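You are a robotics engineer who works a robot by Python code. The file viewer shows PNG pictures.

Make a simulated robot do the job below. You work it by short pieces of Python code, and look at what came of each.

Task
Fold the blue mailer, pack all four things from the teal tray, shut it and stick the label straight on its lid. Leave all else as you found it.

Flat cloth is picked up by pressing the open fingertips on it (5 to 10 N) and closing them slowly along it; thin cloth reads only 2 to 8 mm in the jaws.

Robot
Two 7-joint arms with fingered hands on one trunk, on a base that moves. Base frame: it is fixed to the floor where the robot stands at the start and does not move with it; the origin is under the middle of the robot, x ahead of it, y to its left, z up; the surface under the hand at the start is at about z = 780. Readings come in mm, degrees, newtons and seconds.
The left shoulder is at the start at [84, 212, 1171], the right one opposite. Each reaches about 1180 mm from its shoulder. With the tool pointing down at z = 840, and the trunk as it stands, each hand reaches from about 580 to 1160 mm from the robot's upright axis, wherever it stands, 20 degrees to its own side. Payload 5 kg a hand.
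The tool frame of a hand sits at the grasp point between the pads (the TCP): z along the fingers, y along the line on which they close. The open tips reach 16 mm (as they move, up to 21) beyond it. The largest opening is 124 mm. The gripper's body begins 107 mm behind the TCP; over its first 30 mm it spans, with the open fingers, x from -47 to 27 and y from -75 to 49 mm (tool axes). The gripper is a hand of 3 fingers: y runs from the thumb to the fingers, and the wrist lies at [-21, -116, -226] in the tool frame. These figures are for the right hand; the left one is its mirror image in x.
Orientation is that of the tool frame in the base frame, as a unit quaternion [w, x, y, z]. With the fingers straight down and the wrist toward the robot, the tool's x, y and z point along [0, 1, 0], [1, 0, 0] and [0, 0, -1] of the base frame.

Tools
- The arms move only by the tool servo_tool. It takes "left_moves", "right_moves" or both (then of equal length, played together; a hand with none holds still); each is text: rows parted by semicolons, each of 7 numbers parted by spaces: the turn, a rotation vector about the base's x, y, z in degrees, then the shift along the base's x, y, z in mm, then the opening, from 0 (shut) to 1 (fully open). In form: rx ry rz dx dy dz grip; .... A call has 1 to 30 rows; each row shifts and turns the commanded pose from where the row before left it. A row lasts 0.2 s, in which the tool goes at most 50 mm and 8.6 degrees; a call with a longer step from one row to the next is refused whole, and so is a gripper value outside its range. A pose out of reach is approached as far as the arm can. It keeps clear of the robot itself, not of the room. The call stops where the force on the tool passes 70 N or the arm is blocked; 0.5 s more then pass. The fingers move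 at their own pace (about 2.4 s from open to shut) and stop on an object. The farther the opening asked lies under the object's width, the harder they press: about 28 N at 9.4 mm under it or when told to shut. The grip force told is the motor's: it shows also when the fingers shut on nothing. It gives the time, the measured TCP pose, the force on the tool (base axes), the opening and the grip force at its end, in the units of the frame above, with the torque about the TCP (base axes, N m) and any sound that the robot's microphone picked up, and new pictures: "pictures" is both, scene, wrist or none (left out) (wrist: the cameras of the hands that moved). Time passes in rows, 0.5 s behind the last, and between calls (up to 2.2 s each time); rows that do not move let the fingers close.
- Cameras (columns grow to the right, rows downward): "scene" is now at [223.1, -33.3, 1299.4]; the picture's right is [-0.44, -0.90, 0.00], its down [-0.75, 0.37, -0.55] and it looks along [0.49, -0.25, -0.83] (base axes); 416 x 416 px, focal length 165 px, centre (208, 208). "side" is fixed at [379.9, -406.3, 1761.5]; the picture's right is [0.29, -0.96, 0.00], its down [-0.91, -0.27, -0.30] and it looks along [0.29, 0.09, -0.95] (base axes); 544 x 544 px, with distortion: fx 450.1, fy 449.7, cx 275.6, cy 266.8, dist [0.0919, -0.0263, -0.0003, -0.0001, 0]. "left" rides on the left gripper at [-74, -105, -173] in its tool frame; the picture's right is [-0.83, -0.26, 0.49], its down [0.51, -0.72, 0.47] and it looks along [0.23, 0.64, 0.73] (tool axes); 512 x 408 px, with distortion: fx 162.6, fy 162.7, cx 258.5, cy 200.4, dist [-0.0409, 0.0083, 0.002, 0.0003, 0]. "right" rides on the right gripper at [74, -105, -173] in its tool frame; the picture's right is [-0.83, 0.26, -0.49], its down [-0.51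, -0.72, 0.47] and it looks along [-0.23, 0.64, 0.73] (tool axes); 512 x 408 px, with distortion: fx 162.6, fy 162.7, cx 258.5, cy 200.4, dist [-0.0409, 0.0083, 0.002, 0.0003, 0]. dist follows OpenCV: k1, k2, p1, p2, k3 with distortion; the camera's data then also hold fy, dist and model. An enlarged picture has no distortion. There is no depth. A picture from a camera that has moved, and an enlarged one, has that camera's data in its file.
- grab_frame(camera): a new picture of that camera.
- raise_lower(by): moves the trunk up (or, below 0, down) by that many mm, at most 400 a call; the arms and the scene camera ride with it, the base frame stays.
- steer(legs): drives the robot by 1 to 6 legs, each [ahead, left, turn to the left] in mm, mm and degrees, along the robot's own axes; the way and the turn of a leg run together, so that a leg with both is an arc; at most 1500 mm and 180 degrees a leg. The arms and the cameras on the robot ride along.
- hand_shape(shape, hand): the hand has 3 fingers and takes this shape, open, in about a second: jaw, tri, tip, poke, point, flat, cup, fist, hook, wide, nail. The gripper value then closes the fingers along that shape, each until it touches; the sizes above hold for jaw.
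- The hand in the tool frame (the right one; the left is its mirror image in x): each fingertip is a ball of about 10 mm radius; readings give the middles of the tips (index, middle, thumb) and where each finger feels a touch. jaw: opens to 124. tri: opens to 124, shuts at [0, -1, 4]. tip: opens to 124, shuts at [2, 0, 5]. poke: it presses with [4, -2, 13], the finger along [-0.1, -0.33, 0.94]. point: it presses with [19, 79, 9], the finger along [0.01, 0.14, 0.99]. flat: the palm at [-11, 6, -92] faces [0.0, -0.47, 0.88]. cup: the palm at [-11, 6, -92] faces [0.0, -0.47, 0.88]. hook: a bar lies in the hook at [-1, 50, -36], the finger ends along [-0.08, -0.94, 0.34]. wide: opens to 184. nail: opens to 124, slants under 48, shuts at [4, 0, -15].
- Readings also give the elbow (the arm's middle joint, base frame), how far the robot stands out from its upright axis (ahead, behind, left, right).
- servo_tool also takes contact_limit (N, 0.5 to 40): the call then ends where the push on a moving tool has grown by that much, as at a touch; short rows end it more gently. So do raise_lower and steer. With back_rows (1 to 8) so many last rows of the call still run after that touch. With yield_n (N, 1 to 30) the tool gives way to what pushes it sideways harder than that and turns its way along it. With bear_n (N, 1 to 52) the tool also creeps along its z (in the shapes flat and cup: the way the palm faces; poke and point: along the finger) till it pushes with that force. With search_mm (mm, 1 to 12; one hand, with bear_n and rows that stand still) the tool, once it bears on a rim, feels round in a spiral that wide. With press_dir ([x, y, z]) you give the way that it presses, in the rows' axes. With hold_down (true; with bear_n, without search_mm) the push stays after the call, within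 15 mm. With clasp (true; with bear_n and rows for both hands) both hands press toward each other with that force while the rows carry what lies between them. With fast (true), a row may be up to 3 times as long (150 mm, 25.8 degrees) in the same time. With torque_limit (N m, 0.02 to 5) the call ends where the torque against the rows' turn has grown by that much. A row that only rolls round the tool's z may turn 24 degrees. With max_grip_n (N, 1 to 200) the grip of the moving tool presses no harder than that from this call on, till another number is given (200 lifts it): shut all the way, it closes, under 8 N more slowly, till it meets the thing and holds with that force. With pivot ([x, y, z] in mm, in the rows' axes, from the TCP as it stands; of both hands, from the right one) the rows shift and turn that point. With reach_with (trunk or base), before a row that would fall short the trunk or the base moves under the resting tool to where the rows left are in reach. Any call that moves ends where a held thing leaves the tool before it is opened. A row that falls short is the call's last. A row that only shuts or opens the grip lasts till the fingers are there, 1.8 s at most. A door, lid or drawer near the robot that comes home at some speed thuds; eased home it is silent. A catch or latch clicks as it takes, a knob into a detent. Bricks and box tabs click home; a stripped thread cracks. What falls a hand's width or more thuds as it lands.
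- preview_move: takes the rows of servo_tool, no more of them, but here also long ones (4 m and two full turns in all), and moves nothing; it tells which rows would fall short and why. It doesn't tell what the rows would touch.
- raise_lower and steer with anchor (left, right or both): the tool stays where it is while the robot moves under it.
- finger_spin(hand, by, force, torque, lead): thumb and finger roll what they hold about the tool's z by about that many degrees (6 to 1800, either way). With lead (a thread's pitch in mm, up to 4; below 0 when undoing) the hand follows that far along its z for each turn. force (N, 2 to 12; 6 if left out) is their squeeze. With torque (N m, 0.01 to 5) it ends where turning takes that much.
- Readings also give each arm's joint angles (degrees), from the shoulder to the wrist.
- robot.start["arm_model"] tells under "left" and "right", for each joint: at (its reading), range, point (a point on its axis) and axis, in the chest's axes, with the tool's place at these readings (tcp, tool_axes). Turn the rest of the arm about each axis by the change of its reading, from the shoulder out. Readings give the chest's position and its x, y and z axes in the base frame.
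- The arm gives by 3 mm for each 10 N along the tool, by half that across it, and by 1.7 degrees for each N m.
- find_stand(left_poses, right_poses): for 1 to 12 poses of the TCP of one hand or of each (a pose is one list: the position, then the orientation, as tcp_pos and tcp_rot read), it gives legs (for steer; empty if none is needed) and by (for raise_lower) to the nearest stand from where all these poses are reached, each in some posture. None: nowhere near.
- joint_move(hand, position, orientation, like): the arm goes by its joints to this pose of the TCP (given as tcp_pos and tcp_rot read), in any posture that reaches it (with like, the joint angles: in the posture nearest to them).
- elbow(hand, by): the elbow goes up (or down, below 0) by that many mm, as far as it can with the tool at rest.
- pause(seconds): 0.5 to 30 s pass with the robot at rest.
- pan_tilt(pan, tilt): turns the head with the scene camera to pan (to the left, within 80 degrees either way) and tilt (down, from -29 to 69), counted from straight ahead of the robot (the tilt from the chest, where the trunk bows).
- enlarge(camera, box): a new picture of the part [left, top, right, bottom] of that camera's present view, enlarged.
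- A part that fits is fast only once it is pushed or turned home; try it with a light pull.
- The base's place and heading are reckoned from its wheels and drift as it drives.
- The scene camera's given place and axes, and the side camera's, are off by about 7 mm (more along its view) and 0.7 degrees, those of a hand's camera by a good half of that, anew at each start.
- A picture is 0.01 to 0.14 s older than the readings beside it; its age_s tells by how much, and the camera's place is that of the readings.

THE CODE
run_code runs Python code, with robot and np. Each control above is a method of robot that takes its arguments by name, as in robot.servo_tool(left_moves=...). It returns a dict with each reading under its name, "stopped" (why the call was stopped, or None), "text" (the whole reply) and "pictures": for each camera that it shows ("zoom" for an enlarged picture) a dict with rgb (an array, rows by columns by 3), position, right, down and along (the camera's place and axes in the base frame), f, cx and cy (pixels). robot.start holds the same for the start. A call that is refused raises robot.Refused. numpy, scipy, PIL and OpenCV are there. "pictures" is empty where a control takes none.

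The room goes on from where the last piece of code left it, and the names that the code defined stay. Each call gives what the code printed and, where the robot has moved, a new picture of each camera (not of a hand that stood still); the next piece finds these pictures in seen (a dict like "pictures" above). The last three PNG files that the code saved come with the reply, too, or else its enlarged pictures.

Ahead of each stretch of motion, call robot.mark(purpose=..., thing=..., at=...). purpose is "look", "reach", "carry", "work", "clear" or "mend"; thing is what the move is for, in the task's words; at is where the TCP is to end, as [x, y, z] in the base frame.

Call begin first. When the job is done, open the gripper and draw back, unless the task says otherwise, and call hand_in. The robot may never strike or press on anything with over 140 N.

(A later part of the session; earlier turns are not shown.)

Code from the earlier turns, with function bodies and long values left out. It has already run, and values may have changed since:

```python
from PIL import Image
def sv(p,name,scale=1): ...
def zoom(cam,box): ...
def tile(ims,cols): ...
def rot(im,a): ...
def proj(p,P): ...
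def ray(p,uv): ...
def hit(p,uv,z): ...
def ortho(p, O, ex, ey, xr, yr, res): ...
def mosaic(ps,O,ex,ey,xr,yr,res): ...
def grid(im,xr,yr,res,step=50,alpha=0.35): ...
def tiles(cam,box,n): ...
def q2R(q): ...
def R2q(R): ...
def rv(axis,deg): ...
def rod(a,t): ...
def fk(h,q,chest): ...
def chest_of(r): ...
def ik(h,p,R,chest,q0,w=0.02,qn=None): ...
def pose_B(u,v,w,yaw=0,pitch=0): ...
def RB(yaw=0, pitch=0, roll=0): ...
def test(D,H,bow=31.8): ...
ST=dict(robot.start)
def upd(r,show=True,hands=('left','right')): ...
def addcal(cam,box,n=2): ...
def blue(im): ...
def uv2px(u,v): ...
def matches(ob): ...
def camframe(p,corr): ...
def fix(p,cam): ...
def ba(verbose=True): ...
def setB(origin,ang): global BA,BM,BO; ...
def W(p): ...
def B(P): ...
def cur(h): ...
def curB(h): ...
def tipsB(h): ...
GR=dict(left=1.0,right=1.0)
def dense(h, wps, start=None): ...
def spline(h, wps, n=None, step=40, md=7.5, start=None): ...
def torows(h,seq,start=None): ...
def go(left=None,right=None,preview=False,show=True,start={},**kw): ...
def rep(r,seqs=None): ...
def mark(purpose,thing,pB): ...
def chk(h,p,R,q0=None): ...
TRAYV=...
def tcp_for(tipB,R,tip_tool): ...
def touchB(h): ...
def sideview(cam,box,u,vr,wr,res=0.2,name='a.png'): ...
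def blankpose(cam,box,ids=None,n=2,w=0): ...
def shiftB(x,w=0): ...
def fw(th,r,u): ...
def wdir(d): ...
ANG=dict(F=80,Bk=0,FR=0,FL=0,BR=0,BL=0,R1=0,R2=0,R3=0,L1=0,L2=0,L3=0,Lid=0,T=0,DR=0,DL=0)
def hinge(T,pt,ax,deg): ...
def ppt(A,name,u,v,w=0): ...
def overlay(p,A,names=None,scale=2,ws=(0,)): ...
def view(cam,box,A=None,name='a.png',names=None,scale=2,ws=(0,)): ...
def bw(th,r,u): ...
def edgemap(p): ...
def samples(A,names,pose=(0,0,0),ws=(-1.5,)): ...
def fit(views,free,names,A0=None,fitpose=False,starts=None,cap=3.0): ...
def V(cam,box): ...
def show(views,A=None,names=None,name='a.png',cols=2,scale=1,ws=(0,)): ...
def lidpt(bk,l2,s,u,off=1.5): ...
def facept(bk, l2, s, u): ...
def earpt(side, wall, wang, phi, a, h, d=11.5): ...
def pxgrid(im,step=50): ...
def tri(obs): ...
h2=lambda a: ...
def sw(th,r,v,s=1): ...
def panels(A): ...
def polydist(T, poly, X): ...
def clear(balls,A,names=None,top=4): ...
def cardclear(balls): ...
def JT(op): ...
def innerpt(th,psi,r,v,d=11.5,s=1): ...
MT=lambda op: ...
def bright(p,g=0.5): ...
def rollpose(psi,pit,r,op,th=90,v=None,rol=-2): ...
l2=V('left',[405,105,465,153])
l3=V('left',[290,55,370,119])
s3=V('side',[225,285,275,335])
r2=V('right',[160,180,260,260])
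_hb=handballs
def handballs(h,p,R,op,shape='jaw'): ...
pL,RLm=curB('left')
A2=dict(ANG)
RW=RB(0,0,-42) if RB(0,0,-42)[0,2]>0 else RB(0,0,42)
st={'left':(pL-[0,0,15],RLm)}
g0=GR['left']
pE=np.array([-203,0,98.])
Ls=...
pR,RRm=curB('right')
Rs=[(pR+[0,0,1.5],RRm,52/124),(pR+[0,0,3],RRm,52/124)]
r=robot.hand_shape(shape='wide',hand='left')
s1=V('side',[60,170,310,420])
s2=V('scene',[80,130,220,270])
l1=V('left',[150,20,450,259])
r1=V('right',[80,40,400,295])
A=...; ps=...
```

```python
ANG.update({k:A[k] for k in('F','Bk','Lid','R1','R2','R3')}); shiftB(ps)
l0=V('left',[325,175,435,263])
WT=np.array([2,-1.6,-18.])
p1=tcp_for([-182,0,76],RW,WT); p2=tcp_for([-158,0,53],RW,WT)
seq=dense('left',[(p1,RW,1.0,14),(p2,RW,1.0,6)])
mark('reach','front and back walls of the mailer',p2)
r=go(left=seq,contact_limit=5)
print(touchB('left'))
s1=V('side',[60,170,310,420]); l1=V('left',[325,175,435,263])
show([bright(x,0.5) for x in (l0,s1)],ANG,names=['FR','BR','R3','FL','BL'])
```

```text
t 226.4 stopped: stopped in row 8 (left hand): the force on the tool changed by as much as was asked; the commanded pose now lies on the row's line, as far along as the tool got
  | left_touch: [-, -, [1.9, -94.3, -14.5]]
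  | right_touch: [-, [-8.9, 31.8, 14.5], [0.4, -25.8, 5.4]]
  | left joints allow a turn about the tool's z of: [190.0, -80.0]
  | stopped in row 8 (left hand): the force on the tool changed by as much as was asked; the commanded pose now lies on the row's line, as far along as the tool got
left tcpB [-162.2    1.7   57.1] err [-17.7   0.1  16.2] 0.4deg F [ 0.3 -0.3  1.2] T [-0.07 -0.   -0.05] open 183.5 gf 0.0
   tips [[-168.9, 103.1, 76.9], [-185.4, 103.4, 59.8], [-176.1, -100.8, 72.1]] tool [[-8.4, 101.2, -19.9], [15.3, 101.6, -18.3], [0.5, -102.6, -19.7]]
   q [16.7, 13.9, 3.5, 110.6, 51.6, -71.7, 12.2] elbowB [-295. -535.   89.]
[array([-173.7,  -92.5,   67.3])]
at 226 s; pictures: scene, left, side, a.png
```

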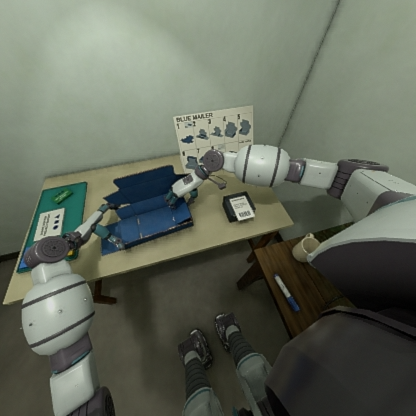

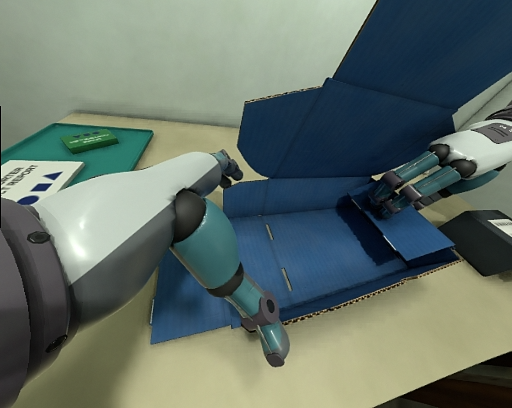

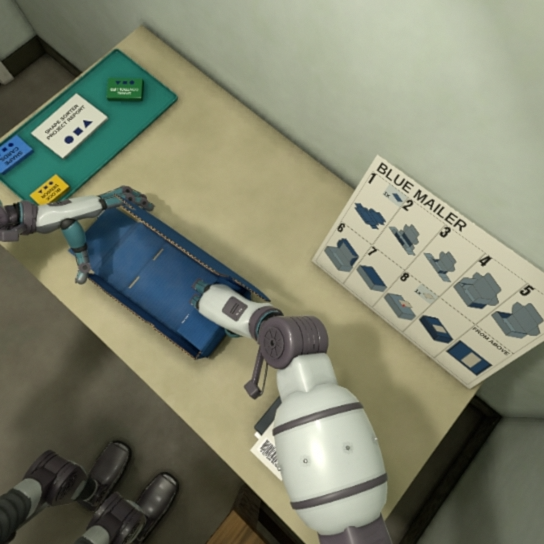

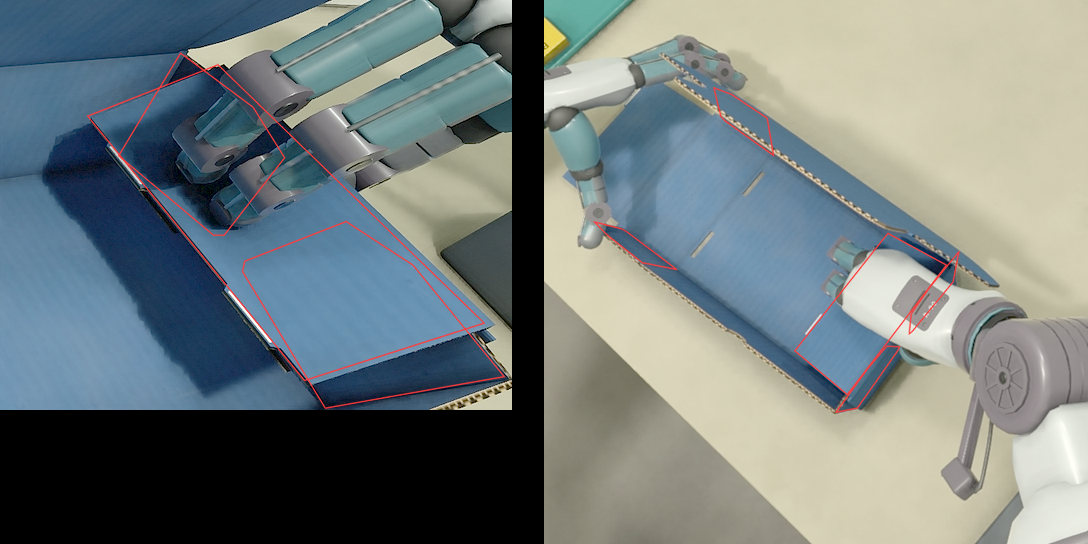

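```python
pL,_=curB('left')
seq=dense('left',[(pL+[0,-4,0.5],RW,1.0,4),(p2+[0,-1.5,0],RW,1.0,6)])
r=go(left=seq,contact_limit=8)
print(touchB('left'))
if not r['stopped']:
    mark('work','front and back walls of the mailer',p2)
    r=go(left=[(p2+[-2,0,3],RW,170/184),(p2+[-4,1,5],RW,158/184),(p2+[-6,1,7],RW,148/184),(p2+[-6,1,7],RW,148/184),(p2+[-6,1,7],RW,148/184)],max_grip_n=10)
    print(touchB('left')); rep(r,('right',))
s1=V('side',[60,170,310,420]); s2=V('scene',[80,130,220,270]); l1=V('left',[200,100,480,323]); r1=V('right',[80,40,400,295])
A,ps=fit([s1,s2,l1,r1],['F','Bk','Lid','R1','R2','R3','FL','BL'],['floor','front','back','lid','tuck','R1','R3','DR','DL','L1','L3','FL','BL'],fitpose=True,starts=[{'F':88,'Bk':88,'FL':5,'BL':5},{'F':82,'Bk':82}])
show([bright(x,0.7) for x in (s1,s2,l1,r1)],A)
```

```text
t 228.0 stopped: stopped in row 5 (left hand): the force on the tool changed by as much as was asked; the commanded pose now lies on the row's line, as far along as the tool got
  | left_touch: [-, -, [1.7, -91.1, -17.3]]
  | right_touch: [-, [-9.3, 31.1, 14.8], [0.6, -26.1, 5.9]]
  | left joints allow a turn about the tool's z of: [190.0, -80.0]
  | stopped in row 5 (left hand): the force on the tool changed by as much as was asked; the commanded pose now lies on the row's line, as far along as the tool got
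left tcpB [-157.9   -2.7   54.4] err [-13.4  -2.8  13.5] 0.5deg F [-1.6 -1.3  2.4] T [-0.16  0.01 -0.11] open 183.3 gf 0.0
   tips [[-163.3, 99.1, 74.7], [-181.1, 99.0, 57.3], [-171.5, -106.4, 69.9]] tool [[-9.6, 101.7, -19.2], [15.3, 101.6, -18.3], [-0.5, -103.8, -20.0]]
   q [16.2, 13.8, 3.4, 110.7, 51.9, -71.2, 12.0] elbowB [-292. -538.   86.]
[array([-171.3,  -93.7,   66.4])]
fit {'F': 79.6, 'Bk': 77.4, 'Lid': 28.2, 'R1': 90.8, 'R2': 29.4, 'R3': 80.5, 'FL': 1.2, 'BL': 1.9} [ 1.97 -1.02  0.07] cost 1.08
at 228 s; pictures: scene, left, side, a.png
```

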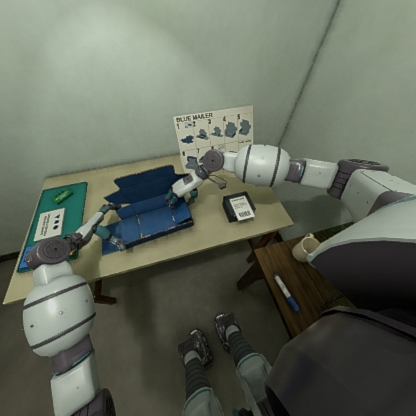

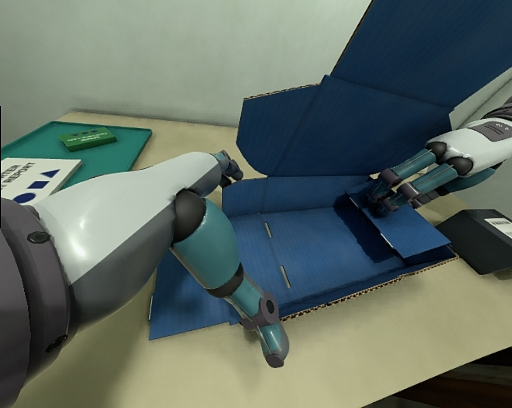

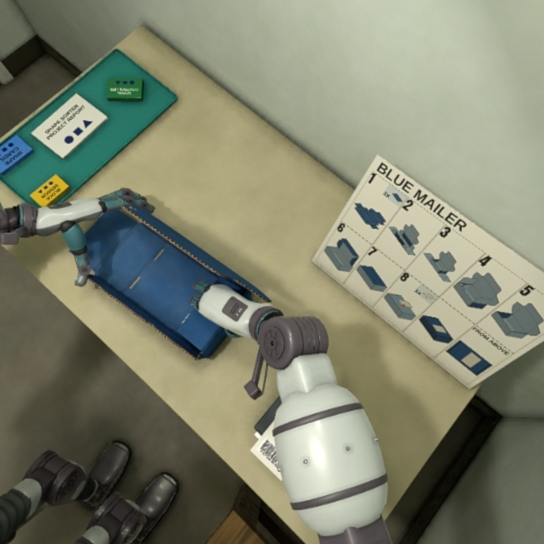

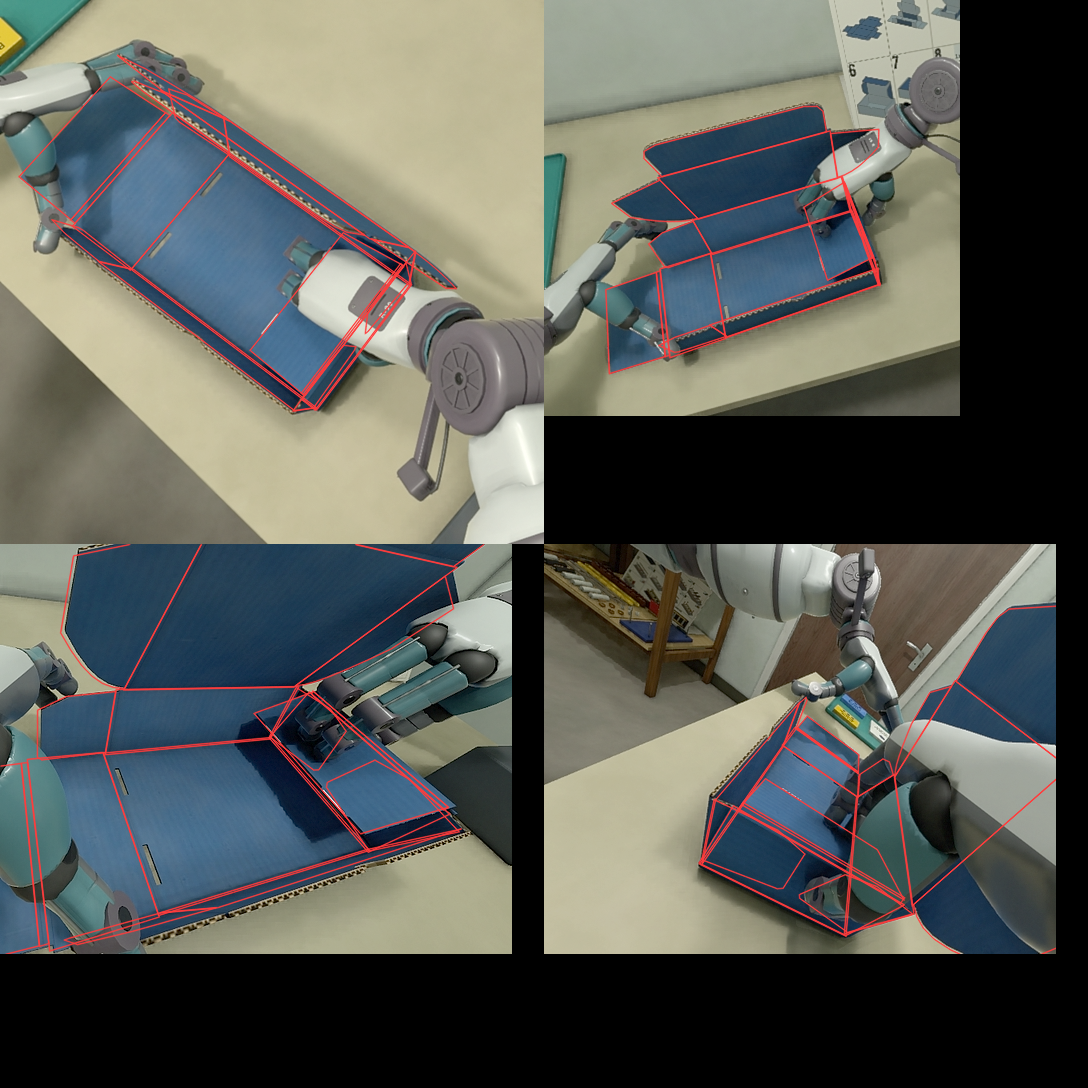

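```python
pL,_=curB('left'); zt=RW[:,2]
seq=[(pL-zt*d+[0,dv,0],RW,o/184) for d,dv,o in[(1,0.5,177),(2,1,171),(3,1.5,165),(4,2,159),(5,2,153),(5,2,153),(5,2,153)]]
mark('work','front and back walls of the mailer',seq[-1][0])
r=go(left=seq,max_grip_n=10)
print(touchB('left')); rep(r,('right',))
s1=V('side',[60,170,310,420]); s2=V('scene',[80,130,220,270]); l1=V('left',[200,100,480,323]); r1=V('right',[80,40,400,295])
A,ps=fit([s1,s2,l1,r1],['F','Bk','Lid','R1','R2','R3','FL','BL'],['floor','front','back','lid','tuck','R1','R3','DR','DL','L1','L3','FL','BL'],fitpose=True,starts=[{'F':88,'Bk':88,'FL':5,'BL':5},{'F':82,'Bk':82}])
show([bright(x,0.7) for x in (s1,s2,l1,r1)],A)
```

```text
t 229.6 stopped: None
  | left_mean force: [-0.62, 1.14, 2.84]
  | left_touch: [[-6.5, 87.9, -10.0], -, [0.3, -85.3, -14.1]]
  | right_mean force: [-0.01, -1.04, 0.53]
  | right_touch: [-, [-9.5, 31.1, 13.6], [-0.2, -25.8, 4.8]]
  | left joints allow a turn about the tool's z of: [190.0, -80.0]
left tcpB [-162.8   -0.5   58.8] err [-1.6  0.2  0.7] 0.4deg F [-0.1 -1.   3.5] T [-0.2   0.03 -0.11] open 176.3 gf 4.8
   tips [[-164.9, 94.3, 75.4], [-184.3, 94.3, 59.2], [-171.7, -98.2, 71.7]] tool [[-9.4, 94.9, -13.3], [15.9, 94.9, -14.2], [-2.1, -97.6, -16.0]]
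   q [16.3, 13.9, 3.6, 111.1, 51.5, -71.0, 12.2] elbowB [-294. -540.   85.]
[array([-164.8,   87.3,   71. ]), array([-172.2,  -85.9,   68.8])]
t 229.6 stopped: None
  | left_mean force: [-0.62, 1.14, 2.84]
  | left_touch: [[-6.5, 87.9, -10.0], -, [0.3, -85.3, -14.1]]
  | right_mean force: [-0.01, -1.04, 0.53]
  | right_touch: [-, [-9.5, 31.1, 13.6], [-0.2, -25.8, 4.8]]
  | left joints allow a turn about the tool's z of: [190.0, -80.0]
right tcpB [99.1  7.7 69.8]  F [ 2.2 -0.1  0.2] T [0.01 0.   0.01] open 52.2 gf 0.0
   tips [[65.0, -0.9, 73.2], [65.4, 22.3, 75.6], [132.2, 6.7, 58.7]] tool [[8.9, 33.9, 4.3], [-14.4, 34.1, 2.7], [1.0, -34.8, 3.1]]
   q [57.8, 52.6, -62.2, 104.9, 98.4, -47.0, -56.1] elbowB [ 584. -277.  324.]
fit {'F': 80.1, 'Bk': 78.3, 'Lid': 27.7, 'R1': 90.9, 'R2': 36.2, 'R3': 73.6, 'FL': 9.6, 'BL': 4.3} [ 2.08 -0.44  0.13] cost 1.05
at 230 s; pictures: scene, left, side, a.png
```

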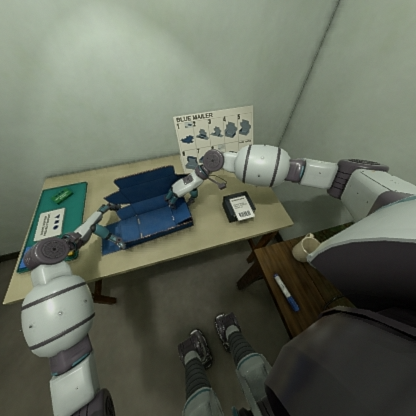

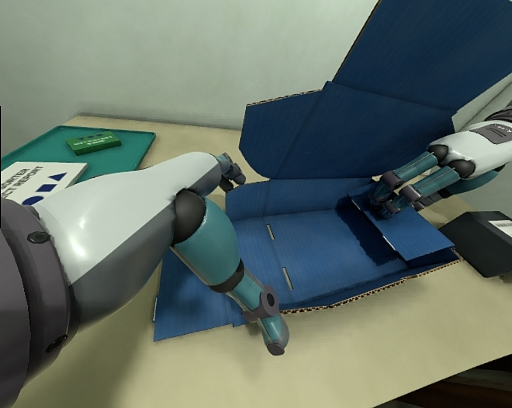

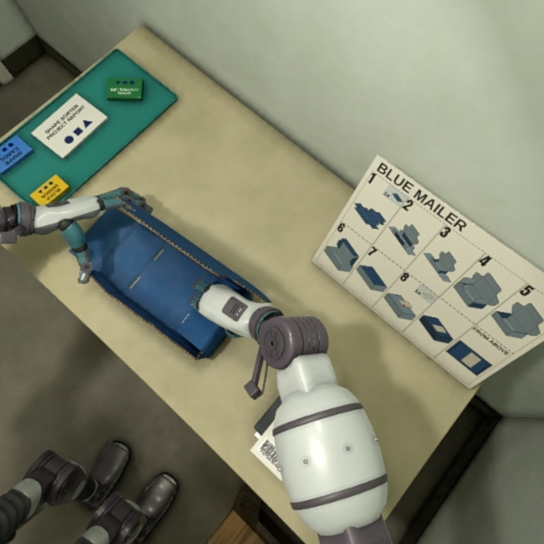

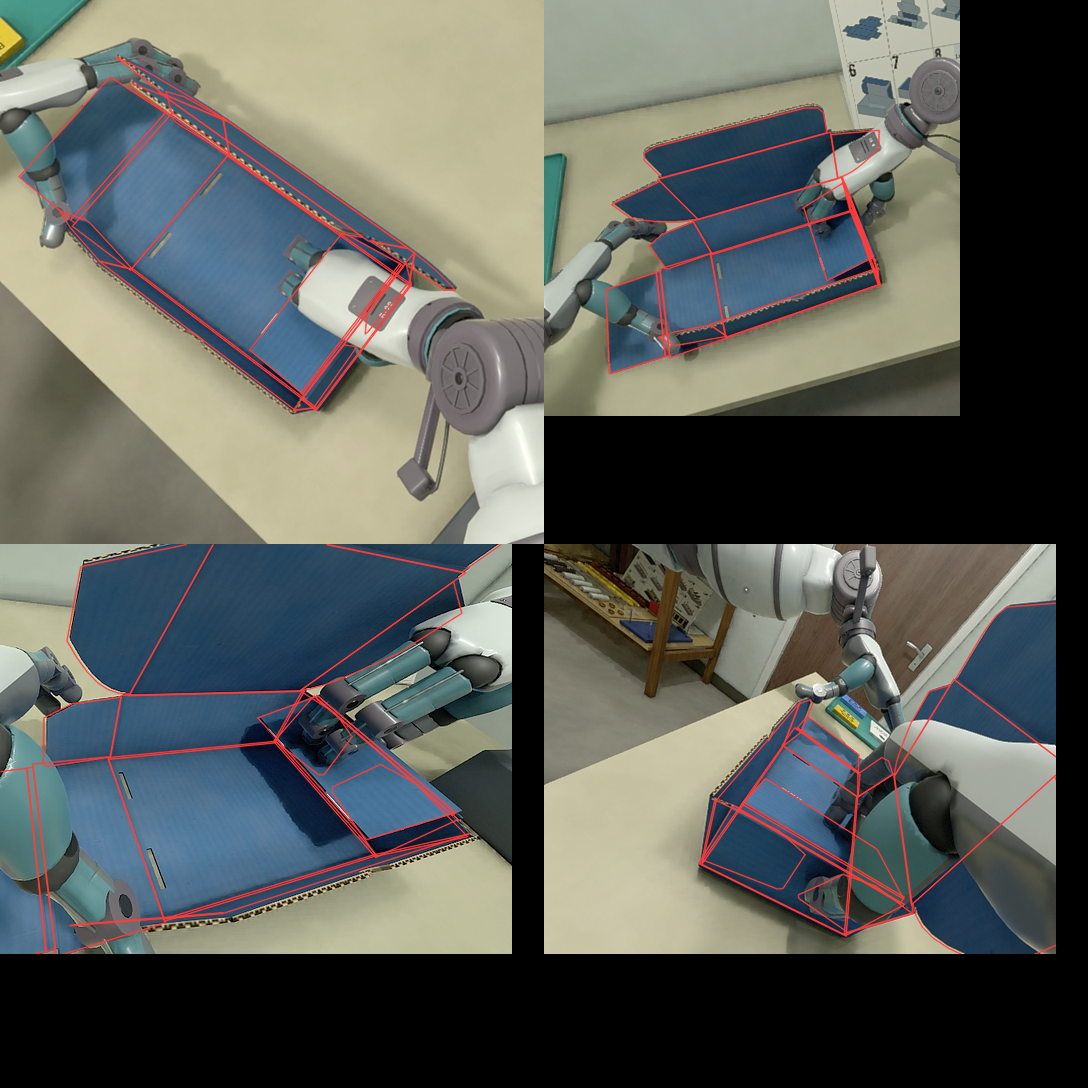

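```python
pL,_=curB('left')
seq=[(pL,RW,o/184) for o in(168,160,152,144,136,136,136,136,136,136)]
r=go(left=seq,max_grip_n=20,bear_n=3)
print(touchB('left')); rep(r,('right',))
def look4(free,starts,names=None):
    global s1,s2,l1,r1
    s1=V('side',[60,170,310,420]); s2=V('scene',[80,130,220,270]); l1=V('left',[200,100,480,323]); r1=V('right',[80,40,400,295])
    A,ps=fit([s1,s2,l1,r1],free,names or ['floor','front','back','lid','tuck','R1','R3','DR','DL','L1','L3','FL','BL'],fitpose=True,starts=starts)
    B0=(BO.copy(),BA); ANG.update(A); shiftB(ps)
    show([bright(x,0.7) for x in (s1,s2,l1,r1)])
look4(['F','Bk','Lid','R1','R2','R3','FL','BL'],[{'F':88,'Bk':88,'FL':15,'BL':15},{'F':82,'Bk':82,'FL':20,'BL':20}])
```

```text
t 231.8 stopped: None
  | left_mean force: [-0.17, 1.64, 3.63]
  | left_touch: [[-7.1, 86.3, -9.2], -, [0.4, -80.6, -12.1]]
  | right_mean force: [-0.22, -2.02, 0.88]
  | right_touch: [-, [-10.1, 32.0, 15.3], [0.3, -26.1, 6.6]]
  | left joints allow a turn about the tool's z of: [190.0, -80.0]
left tcpB [-1.62e+02  1.00e-01  6.01e+01] err [0.8 0.6 1.3] 0.2deg F [-0.5 -0.3  3. ] T [-0.14  0.01 -0.04] open 172.2 gf 5.2
   tips [[-163.2, 92.6, 75.4], [-181.9, 93.2, 58.9], [-169.8, -95.1, 70.7]] tool [[-9.4, 92.5, -12.2], [15.5, 93.1, -12.4], [-1.0, -95.2, -13.1]]
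   q [16.4, 14.0, 3.6, 111.1, 51.6, -71.3, 12.4] elbowB [-298. -540.   89.]
[array([-162.9,   86.4,   71.6]), array([-170.2,  -80.5,   69. ])]
t 231.8 stopped: None
  | left_mean force: [-0.17, 1.64, 3.63]
  | left_touch: [[-7.1, 86.3, -9.2], -, [0.4, -80.6, -12.1]]
  | right_mean force: [-0.22, -2.02, 0.88]
  | right_touch: [-, [-10.1, 32.0, 15.3], [0.3, -26.1, 6.6]]
  | left joints allow a turn about the tool's z of: [190.0, -80.0]
right tcpB [99.2  7.7 70. ]  F [ 2.  -0.9  0.9] T [0.02 0.01 0.01] open 50.9 gf 0.1
   tips [[65.1, -1.0, 73.4], [65.9, 22.8, 74.7], [132.3, 6.7, 58.9]] tool [[8.9, 33.9, 4.3], [-14.9, 33.5, 3.7], [1.0, -34.8, 3.1]]
   q [57.8, 52.7, -62.2, 104.9, 98.4, -47.0, -56.1] elbowB [ 584. -277.  324.]
fit {'F': 80.1, 'Bk': 79.6, 'Lid': 26.4, 'R1': 90.5, 'R2': 42.0, 'R3': 68.0, 'FL': 13.2, 'BL': 11.2} [ 1.81 -0.75 -0.01] cost 1.08
at 232 s; pictures: scene, left, side, a.png
```

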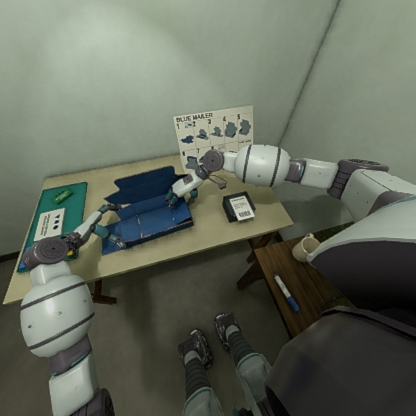

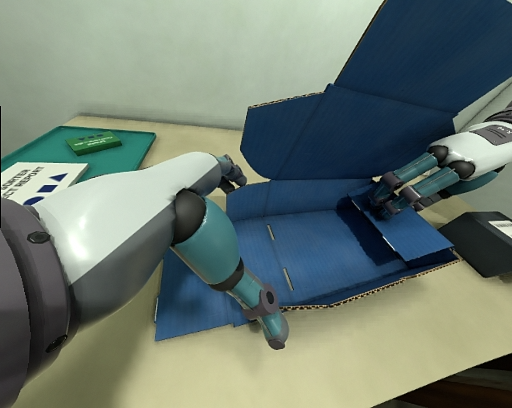

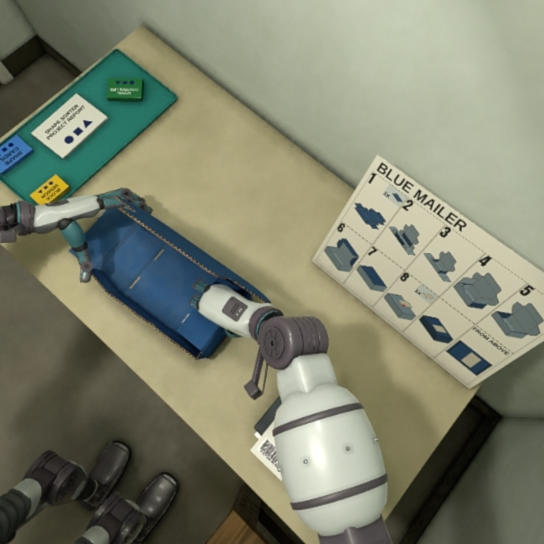

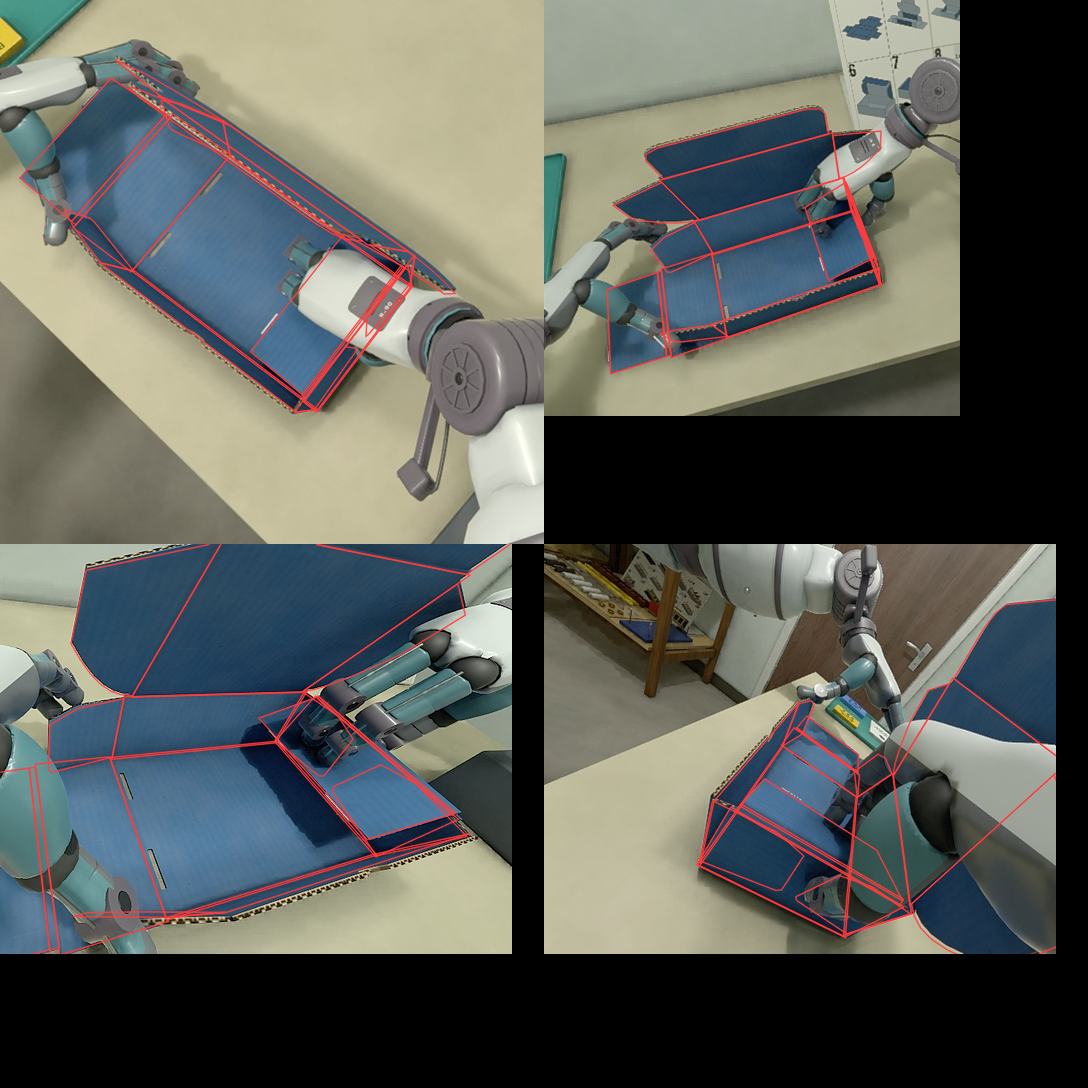

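```python
pL,_=curB('left')
seq=[(pL,RW,132/184)]*12
r=go(left=seq,max_grip_n=200,bear_n=1.3)
print(touchB('left')); rep(r,('right',))
look4(['F','Bk','Lid','R1','R2','R3','FL','BL'],[{'F':88,'Bk':88,'FL':18,'BL':18},{'F':82,'Bk':82,'FL':20,'BL':20},{'F':82,'Bk':82,'FL':40,'BL':40}])
```

```text
t 234.6 stopped: None
  | left_mean force: [-0.2, 0.44, 2.35]
  | left_touch: [[-7.3, 85.4, -7.4], -, [1.5, -82.2, -12.5]]
  | right_mean force: [-0.21, -1.17, 0.78]
  | right_touch: [-, [-10.2, 30.6, 15.0], [0.6, -25.9, 6.3]]
  | left joints allow a turn about the tool's z of: [190.0, -80.0]
left tcpB [-165.6    0.6   59.3] err [-1.8 -0.2 -0.8] 0.5deg F [ 0.1 -1.1  1.8] T [-0.05 -0.01  0.02] open 172.3 gf 5.3
   tips [[-167.2, 93.0, 75.0], [-185.7, 93.6, 58.3], [-174.3, -94.3, 69.4]] tool [[-9.4, 92.5, -12.2], [15.5, 93.1, -12.4], [-0.4, -94.8, -13.7]]
   q [16.3, 14.0, 3.9, 111.0, 52.4, -71.0, 12.0] elbowB [-300. -542.   85.]
[array([-165.5,   86. ,   70. ]), array([-174.9,  -81.7,   67.3])]
t 234.6 stopped: None
  | left_mean force: [-0.2, 0.44, 2.35]
  | left_touch: [[-7.3, 85.4, -7.4], -, [1.5, -82.2, -12.5]]
  | right_mean force: [-0.21, -1.17, 0.78]
  | right_touch: [-, [-10.2, 30.6, 15.0], [0.6, -25.9, 6.3]]
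  | left joints allow a turn about the tool's z of: [190.0, -80.0]
right tcpB [97.3  8.5 69.7]  F [0.1 0.1 0.2] T [ 0.04 -0.01  0.  ] open 51.4 gf 0.0
   tips [[63.3, -0.1, 73.1], [64.1, 23.7, 74.4], [130.4, 7.8, 58.3]] tool [[8.9, 33.9, 4.3], [-14.9, 33.5, 3.7], [0.7, -34.8, 3.4]]
   q [57.8, 52.7, -62.2, 104.9, 98.3, -47.0, -56.1] elbowB [ 582. -276.  324.]
fit {'F': 81.1, 'Bk': 81.4, 'Lid': 24.9, 'R1': 91.3, 'R2': 32.1, 'R3': 78.5, 'FL': 11.9, 'BL': 7.8} [ 0.1   0.09 -0.04] cost 1.08
at 235 s; pictures: scene, side, a.png
```

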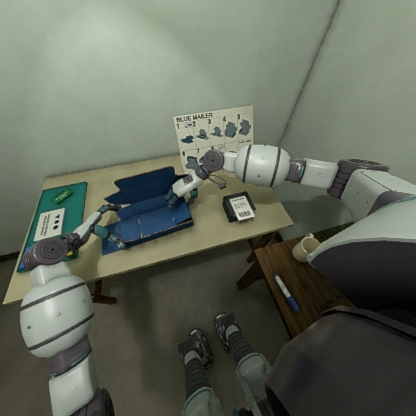

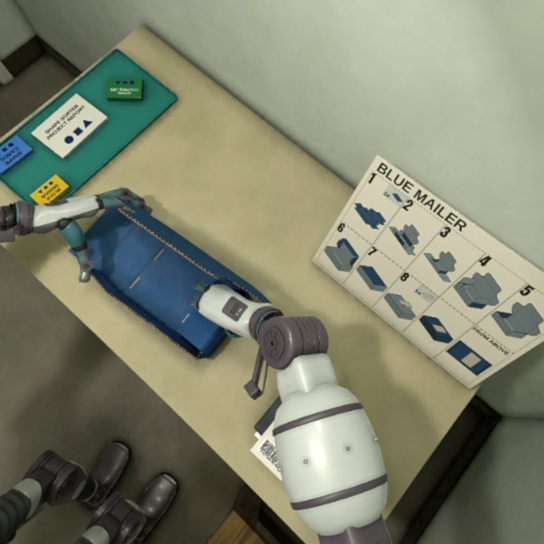

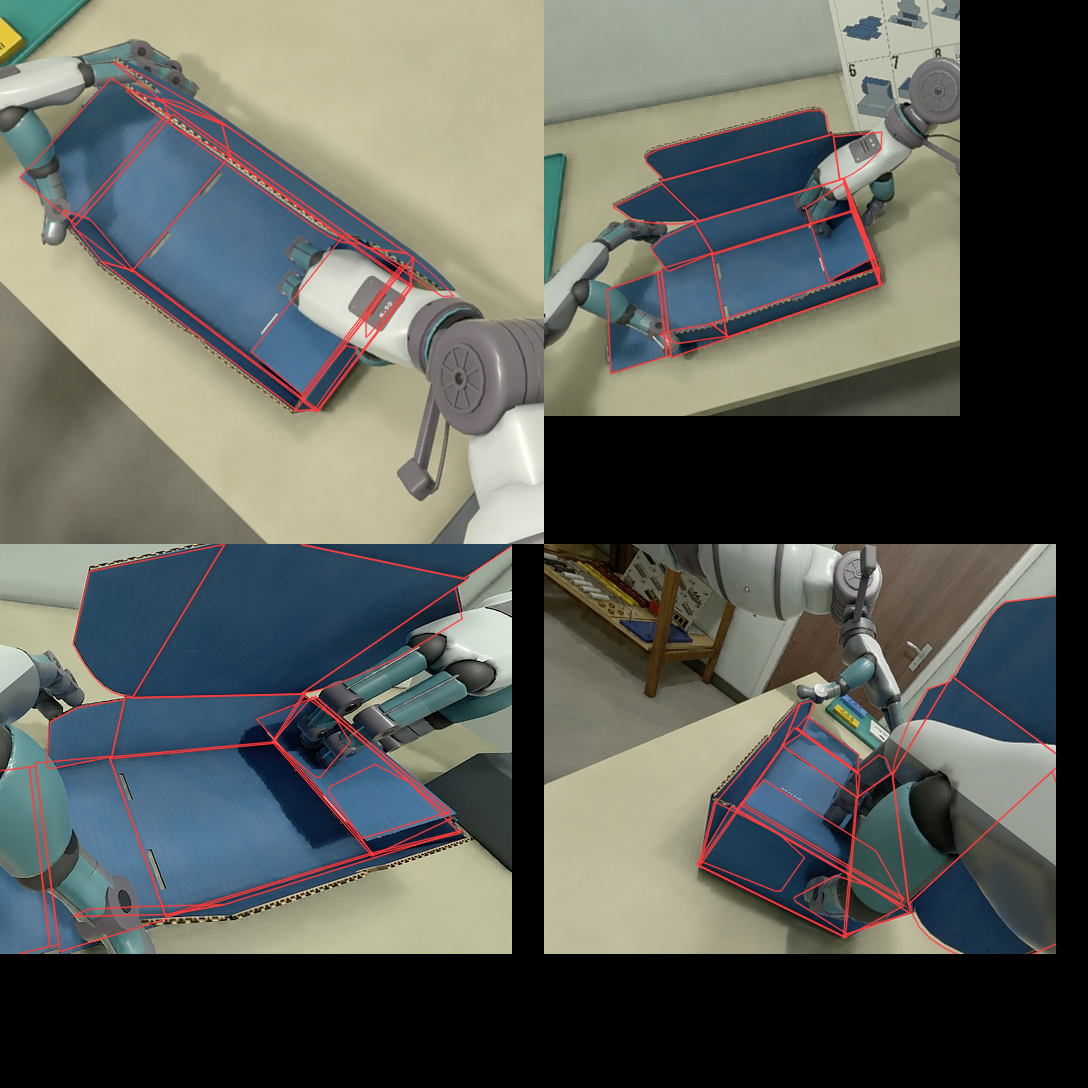

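```python
pL,RLm=curB('left'); cI=touchB('left')[0]; cT=touchB('left')[1]; print(cI,cT)
seq=[]; n=12
for i in range(1,n+1):
    f=i/n; Q=rv([0,0,1],21*f)
    seq.append((cI+np.array([11,-7,0])*f+Q@(pL-cI)+[0,0,5*min(1,2.5*f)],Q@RLm,132/184))
seq+=[seq[-1]]*2
print('thumb contact to',(cI+[11,-7,0]+rv([0,0,1],21)@(cT-cI)).round(1))
mark('work','front and back walls of the mailer',seq[-1][0])
r=go(left=seq,bear_n=3,press_dir=[0,0,-1])
print(touchB('left')); rep(r,('right',))
look4(['F','Bk','Lid','R1','R2','R3','FL','BL'],[{'F':88,'Bk':88,'FL':5,'BL':12},{'F':83,'Bk':83,'FL':5,'BL':20}])
```

```text
[-165.6   85.8   70. ] [-175.   -81.9   67.3]
thumb contact to [-103.3  -81.1   67.3]
t 237.9 stopped: None
  | left_mean force: [-0.84, 12.1, 4.12]
  | left_touch: [-, [16.0, 83.6, -12.5], [1.4, -87.0, -13.4]]
  | right_mean force: [0.9, -11.19, 2.43]
  | right_touch: [-, [-10.9, 32.5, 15.0], [-1.0, -32.6, 5.4]]
  | left joints allow a turn about the tool's z of: [230.0, -80.0]
left tcpB [-127.8   -2.4   66.6] err [-3.7 -1.5  2.3] 1.7deg F [-10.3  -3.9   2.4] T [-0.28 -0.15 -0.99] open 169.9 gf 5.1
   tips [[-158.3, 83.0, 80.4], [-176.9, 78.2, 64.2], [-109.0, -97.8, 73.1]] tool [[-9.3, 90.7, -10.4], [15.8, 92.4, -11.2], [6.3, -96.2, -14.2]]
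   q [10.2, 2.6, 2.9, 120.4, 28.0, -66.2, 28.0] elbowB [-197. -584.   72.]
[array([-174.9,   69.6,   65. ]), array([-108.2,  -87.8,   75.7])]
t 237.9 stopped: None
  | left_mean force: [-0.84, 12.1, 4.12]
  | left_touch: [-, [16.0, 83.6, -12.5], [1.4, -87.0, -13.4]]
  | right_mean force: [0.9, -11.19, 2.43]
  | right_touch: [-, [-10.9, 32.5, 15.0], [-1.0, -32.6, 5.4]]
  | left joints allow a turn about the tool's z of: [230.0, -80.0]
right tcpB [99.3 10.5 68.8]  F [12.9  5.   2.1] T [ 0.05 -0.2   0.21] open 53.9 gf 0.1
   tips [[65.2, 1.6, 71.9], [63.6, 25.6, 73.4], [137.0, 11.7, 56.7]] tool [[8.9, 33.9, 4.3], [-15.1, 35.7, 4.2], [-0.9, -39.5, 3.4]]
   q [58.0, 52.8, -62.2, 104.7, 98.3, -47.4, -56.4] elbowB [ 588. -275.  323.]
fit {'F': 88.3, 'Bk': 78.5, 'Lid': 28.1, 'R1': 92.6, 'R2': 31.8, 'R3': 74.4, 'FL': 25.1, 'BL': 8.7} [10.9  -1.56  3.53] cost 1.14
at 238 s; pictures: scene, right, left, side, a.png
```

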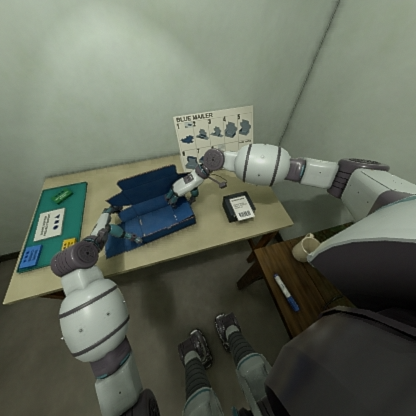

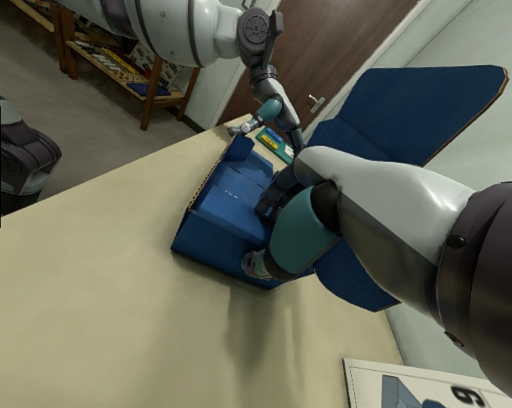

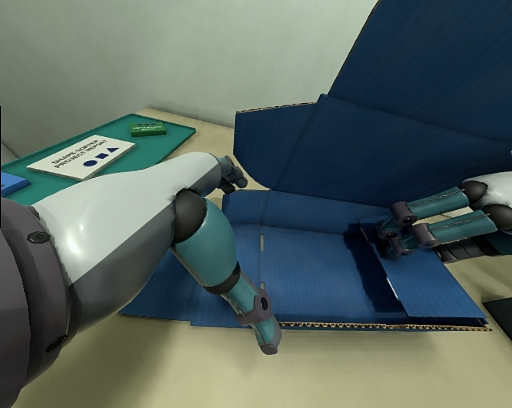

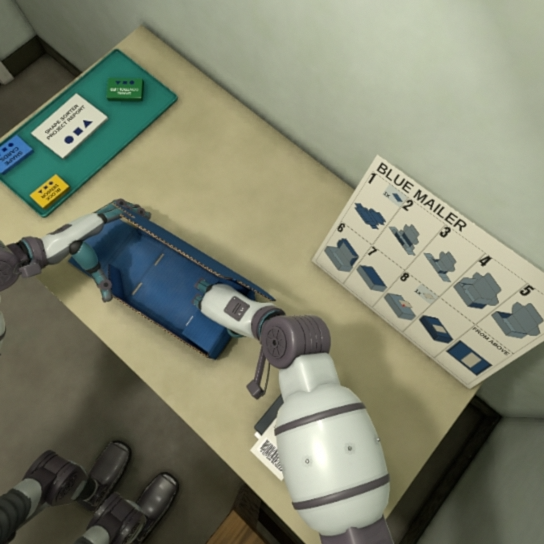

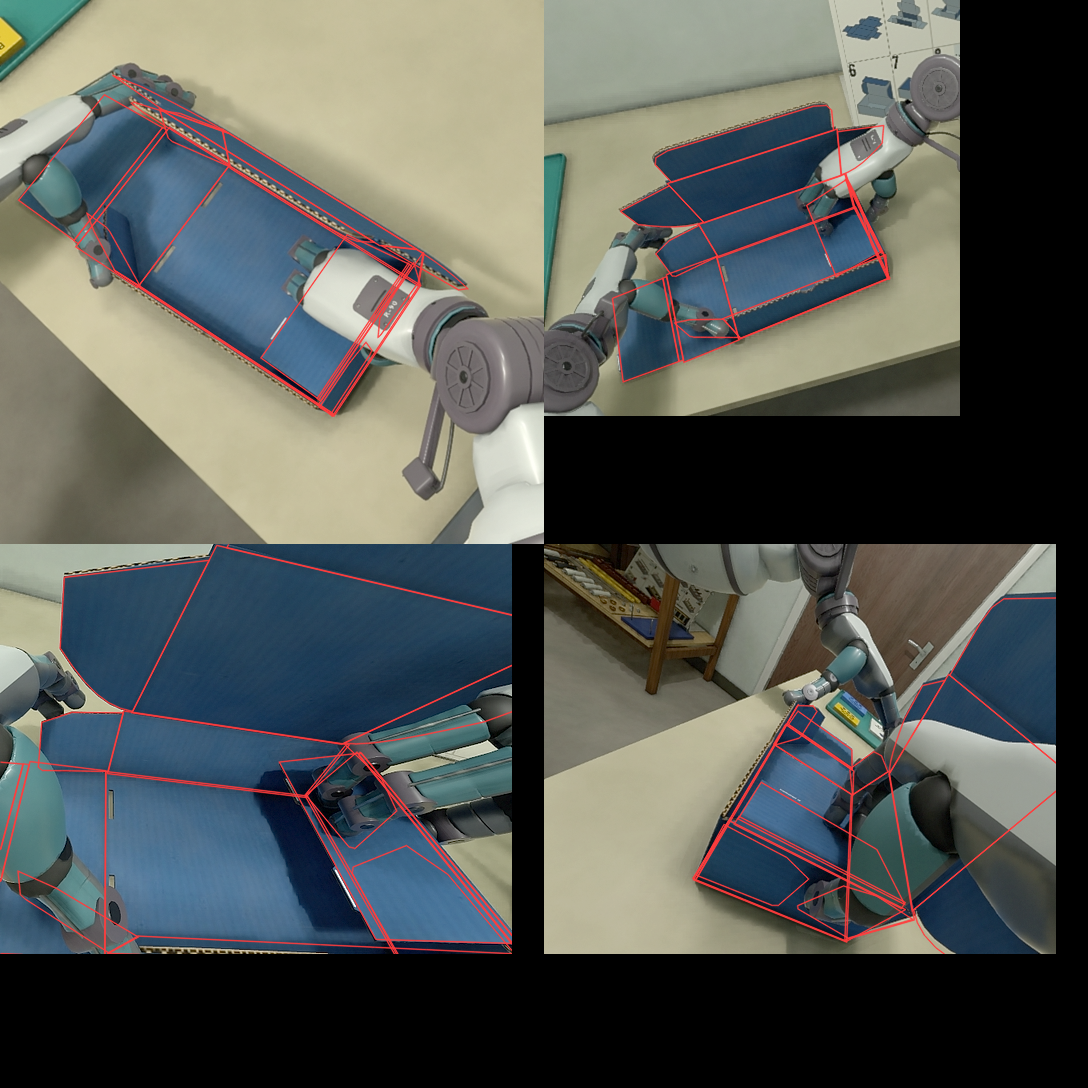

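```python
pL,RLm=curB('left'); cM,cT=touchB('left'); print(cM,cT,tipsB('left').round(1))
pR,RRm=curB('right')
d=tipsB('left')[0]-cT; ax=np.cross(d,[0,0,-1]); ax/=np.linalg.norm(ax)
Ls=[];Rs=[]
for i in range(1,4):
    Ls.append((pL+np.array([-7,0,0])*i/3,RLm,GR['left'])); Rs.append((pR+np.array([5,0,5])*i/3,RRm,GR['right']))
c0=cT+[-7,0,0]; p0=Ls[-1][0]
for i in range(1,5):
    Q=rv(ax,3.6*i/4); Ls.append((c0+Q@(p0-c0),Q@RLm,GR['left']))
p1,R1_=Ls[-1][:2]
for i in range(1,4): Ls.append((p1+[0,-6*i/3,0],R1_,GR['left']))
Ls+=[Ls[-1]]*2
print((p1+R1_@np.array(ST['left_fingertips'][0])).round(1))
mark('work','back wall of the mailer',Ls[-1][0])
r=go(left=Ls,right=Rs)
print(touchB('left'),touchB('right'))
look4(['F','Bk','Lid','R1','R2','R3','FL','BL'],[{'F':85,'Bk':84,'FL':45,'BL':12},{'F':85,'Bk':79,'FL':35,'BL':20}])
```

```text
[-181.1   82.4   65. ] [-124.2  -78.7   75.7] [[-163.7   94.8   80.4]
 [-182.5   91.2   64.2]
 [-125.6  -88.7   73.1]]
[-170.7   94.8   69.2]
t 241.1 stopped: None
  | left_mean force: [0.67, 3.5, 1.98]
  | left_touch: [[-9.2, 82.3, -13.4], -, [0.4, -79.1, -14.6]]
  | right_mean force: [-0.27, -3.69, -0.39]
  | right_touch: [[10.7, 31.3, 14.4], -, [0.1, -29.9, 5.8]]
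  | left joints allow a turn about the tool's z of: [220.0, -70.0]
  | right joints allow a turn about the tool's z of: [140.0, -160.0]
left tcpB [-141.5    1.1   58.4] err [ 3.9  0.2 -2.7] 1.5deg F [-3.8 -0.4  1.4] T [-0.12 -0.09 -0.23] open 169.0 gf 4.6
   tips [[-169.3, 88.1, 66.5], [-186.9, 84.3, 50.0], [-123.8, -91.3, 70.1]] tool [[-8.6, 90.7, -10.3], [15.7, 93.3, -10.0], [4.0, -94.0, -11.9]]
   q [10.2, 12.1, -3.2, 120.4, 28.0, -63.9, 40.6] elbowB [-320. -569.   81.]
right tcpB [92.4  5.9 73.9] err [-1.6 -0.7  0.1] 0.6deg F [4.2 1.1 0.3] T [ 0.04  0.02 -0.01] open 51.5 gf 6.3
   tips [[58.3, -0.5, 76.2], [57.9, 23.4, 78.7], [129.7, 3.9, 61.3]] tool [[8.8, 33.2, 5.2], [-15.1, 35.7, 4.2], [-0.3, -39.3, 3.6]]
   q [57.8, 53.2, -61.9, 105.0, 99.0, -47.3, -56.5] elbowB [ 559. -311.  329.]
[array([-168.4,   79.8,   69.7]), array([-127.5,  -76.6,   73.6])] [array([57.9, -2.1, 66.8]), array([120.1,   4.2,  61.3])]
fit {'F': 88.1, 'Bk': 82.6, 'Lid': 26.8, 'R1': 89.5, 'R2': 51.3, 'R3': 55.2, 'FL': 31.0, 'BL': 15.5} [-1.48  0.65 -0.75] cost 1.19
at 241 s; pictures: scene, right, left, side, a.png
```

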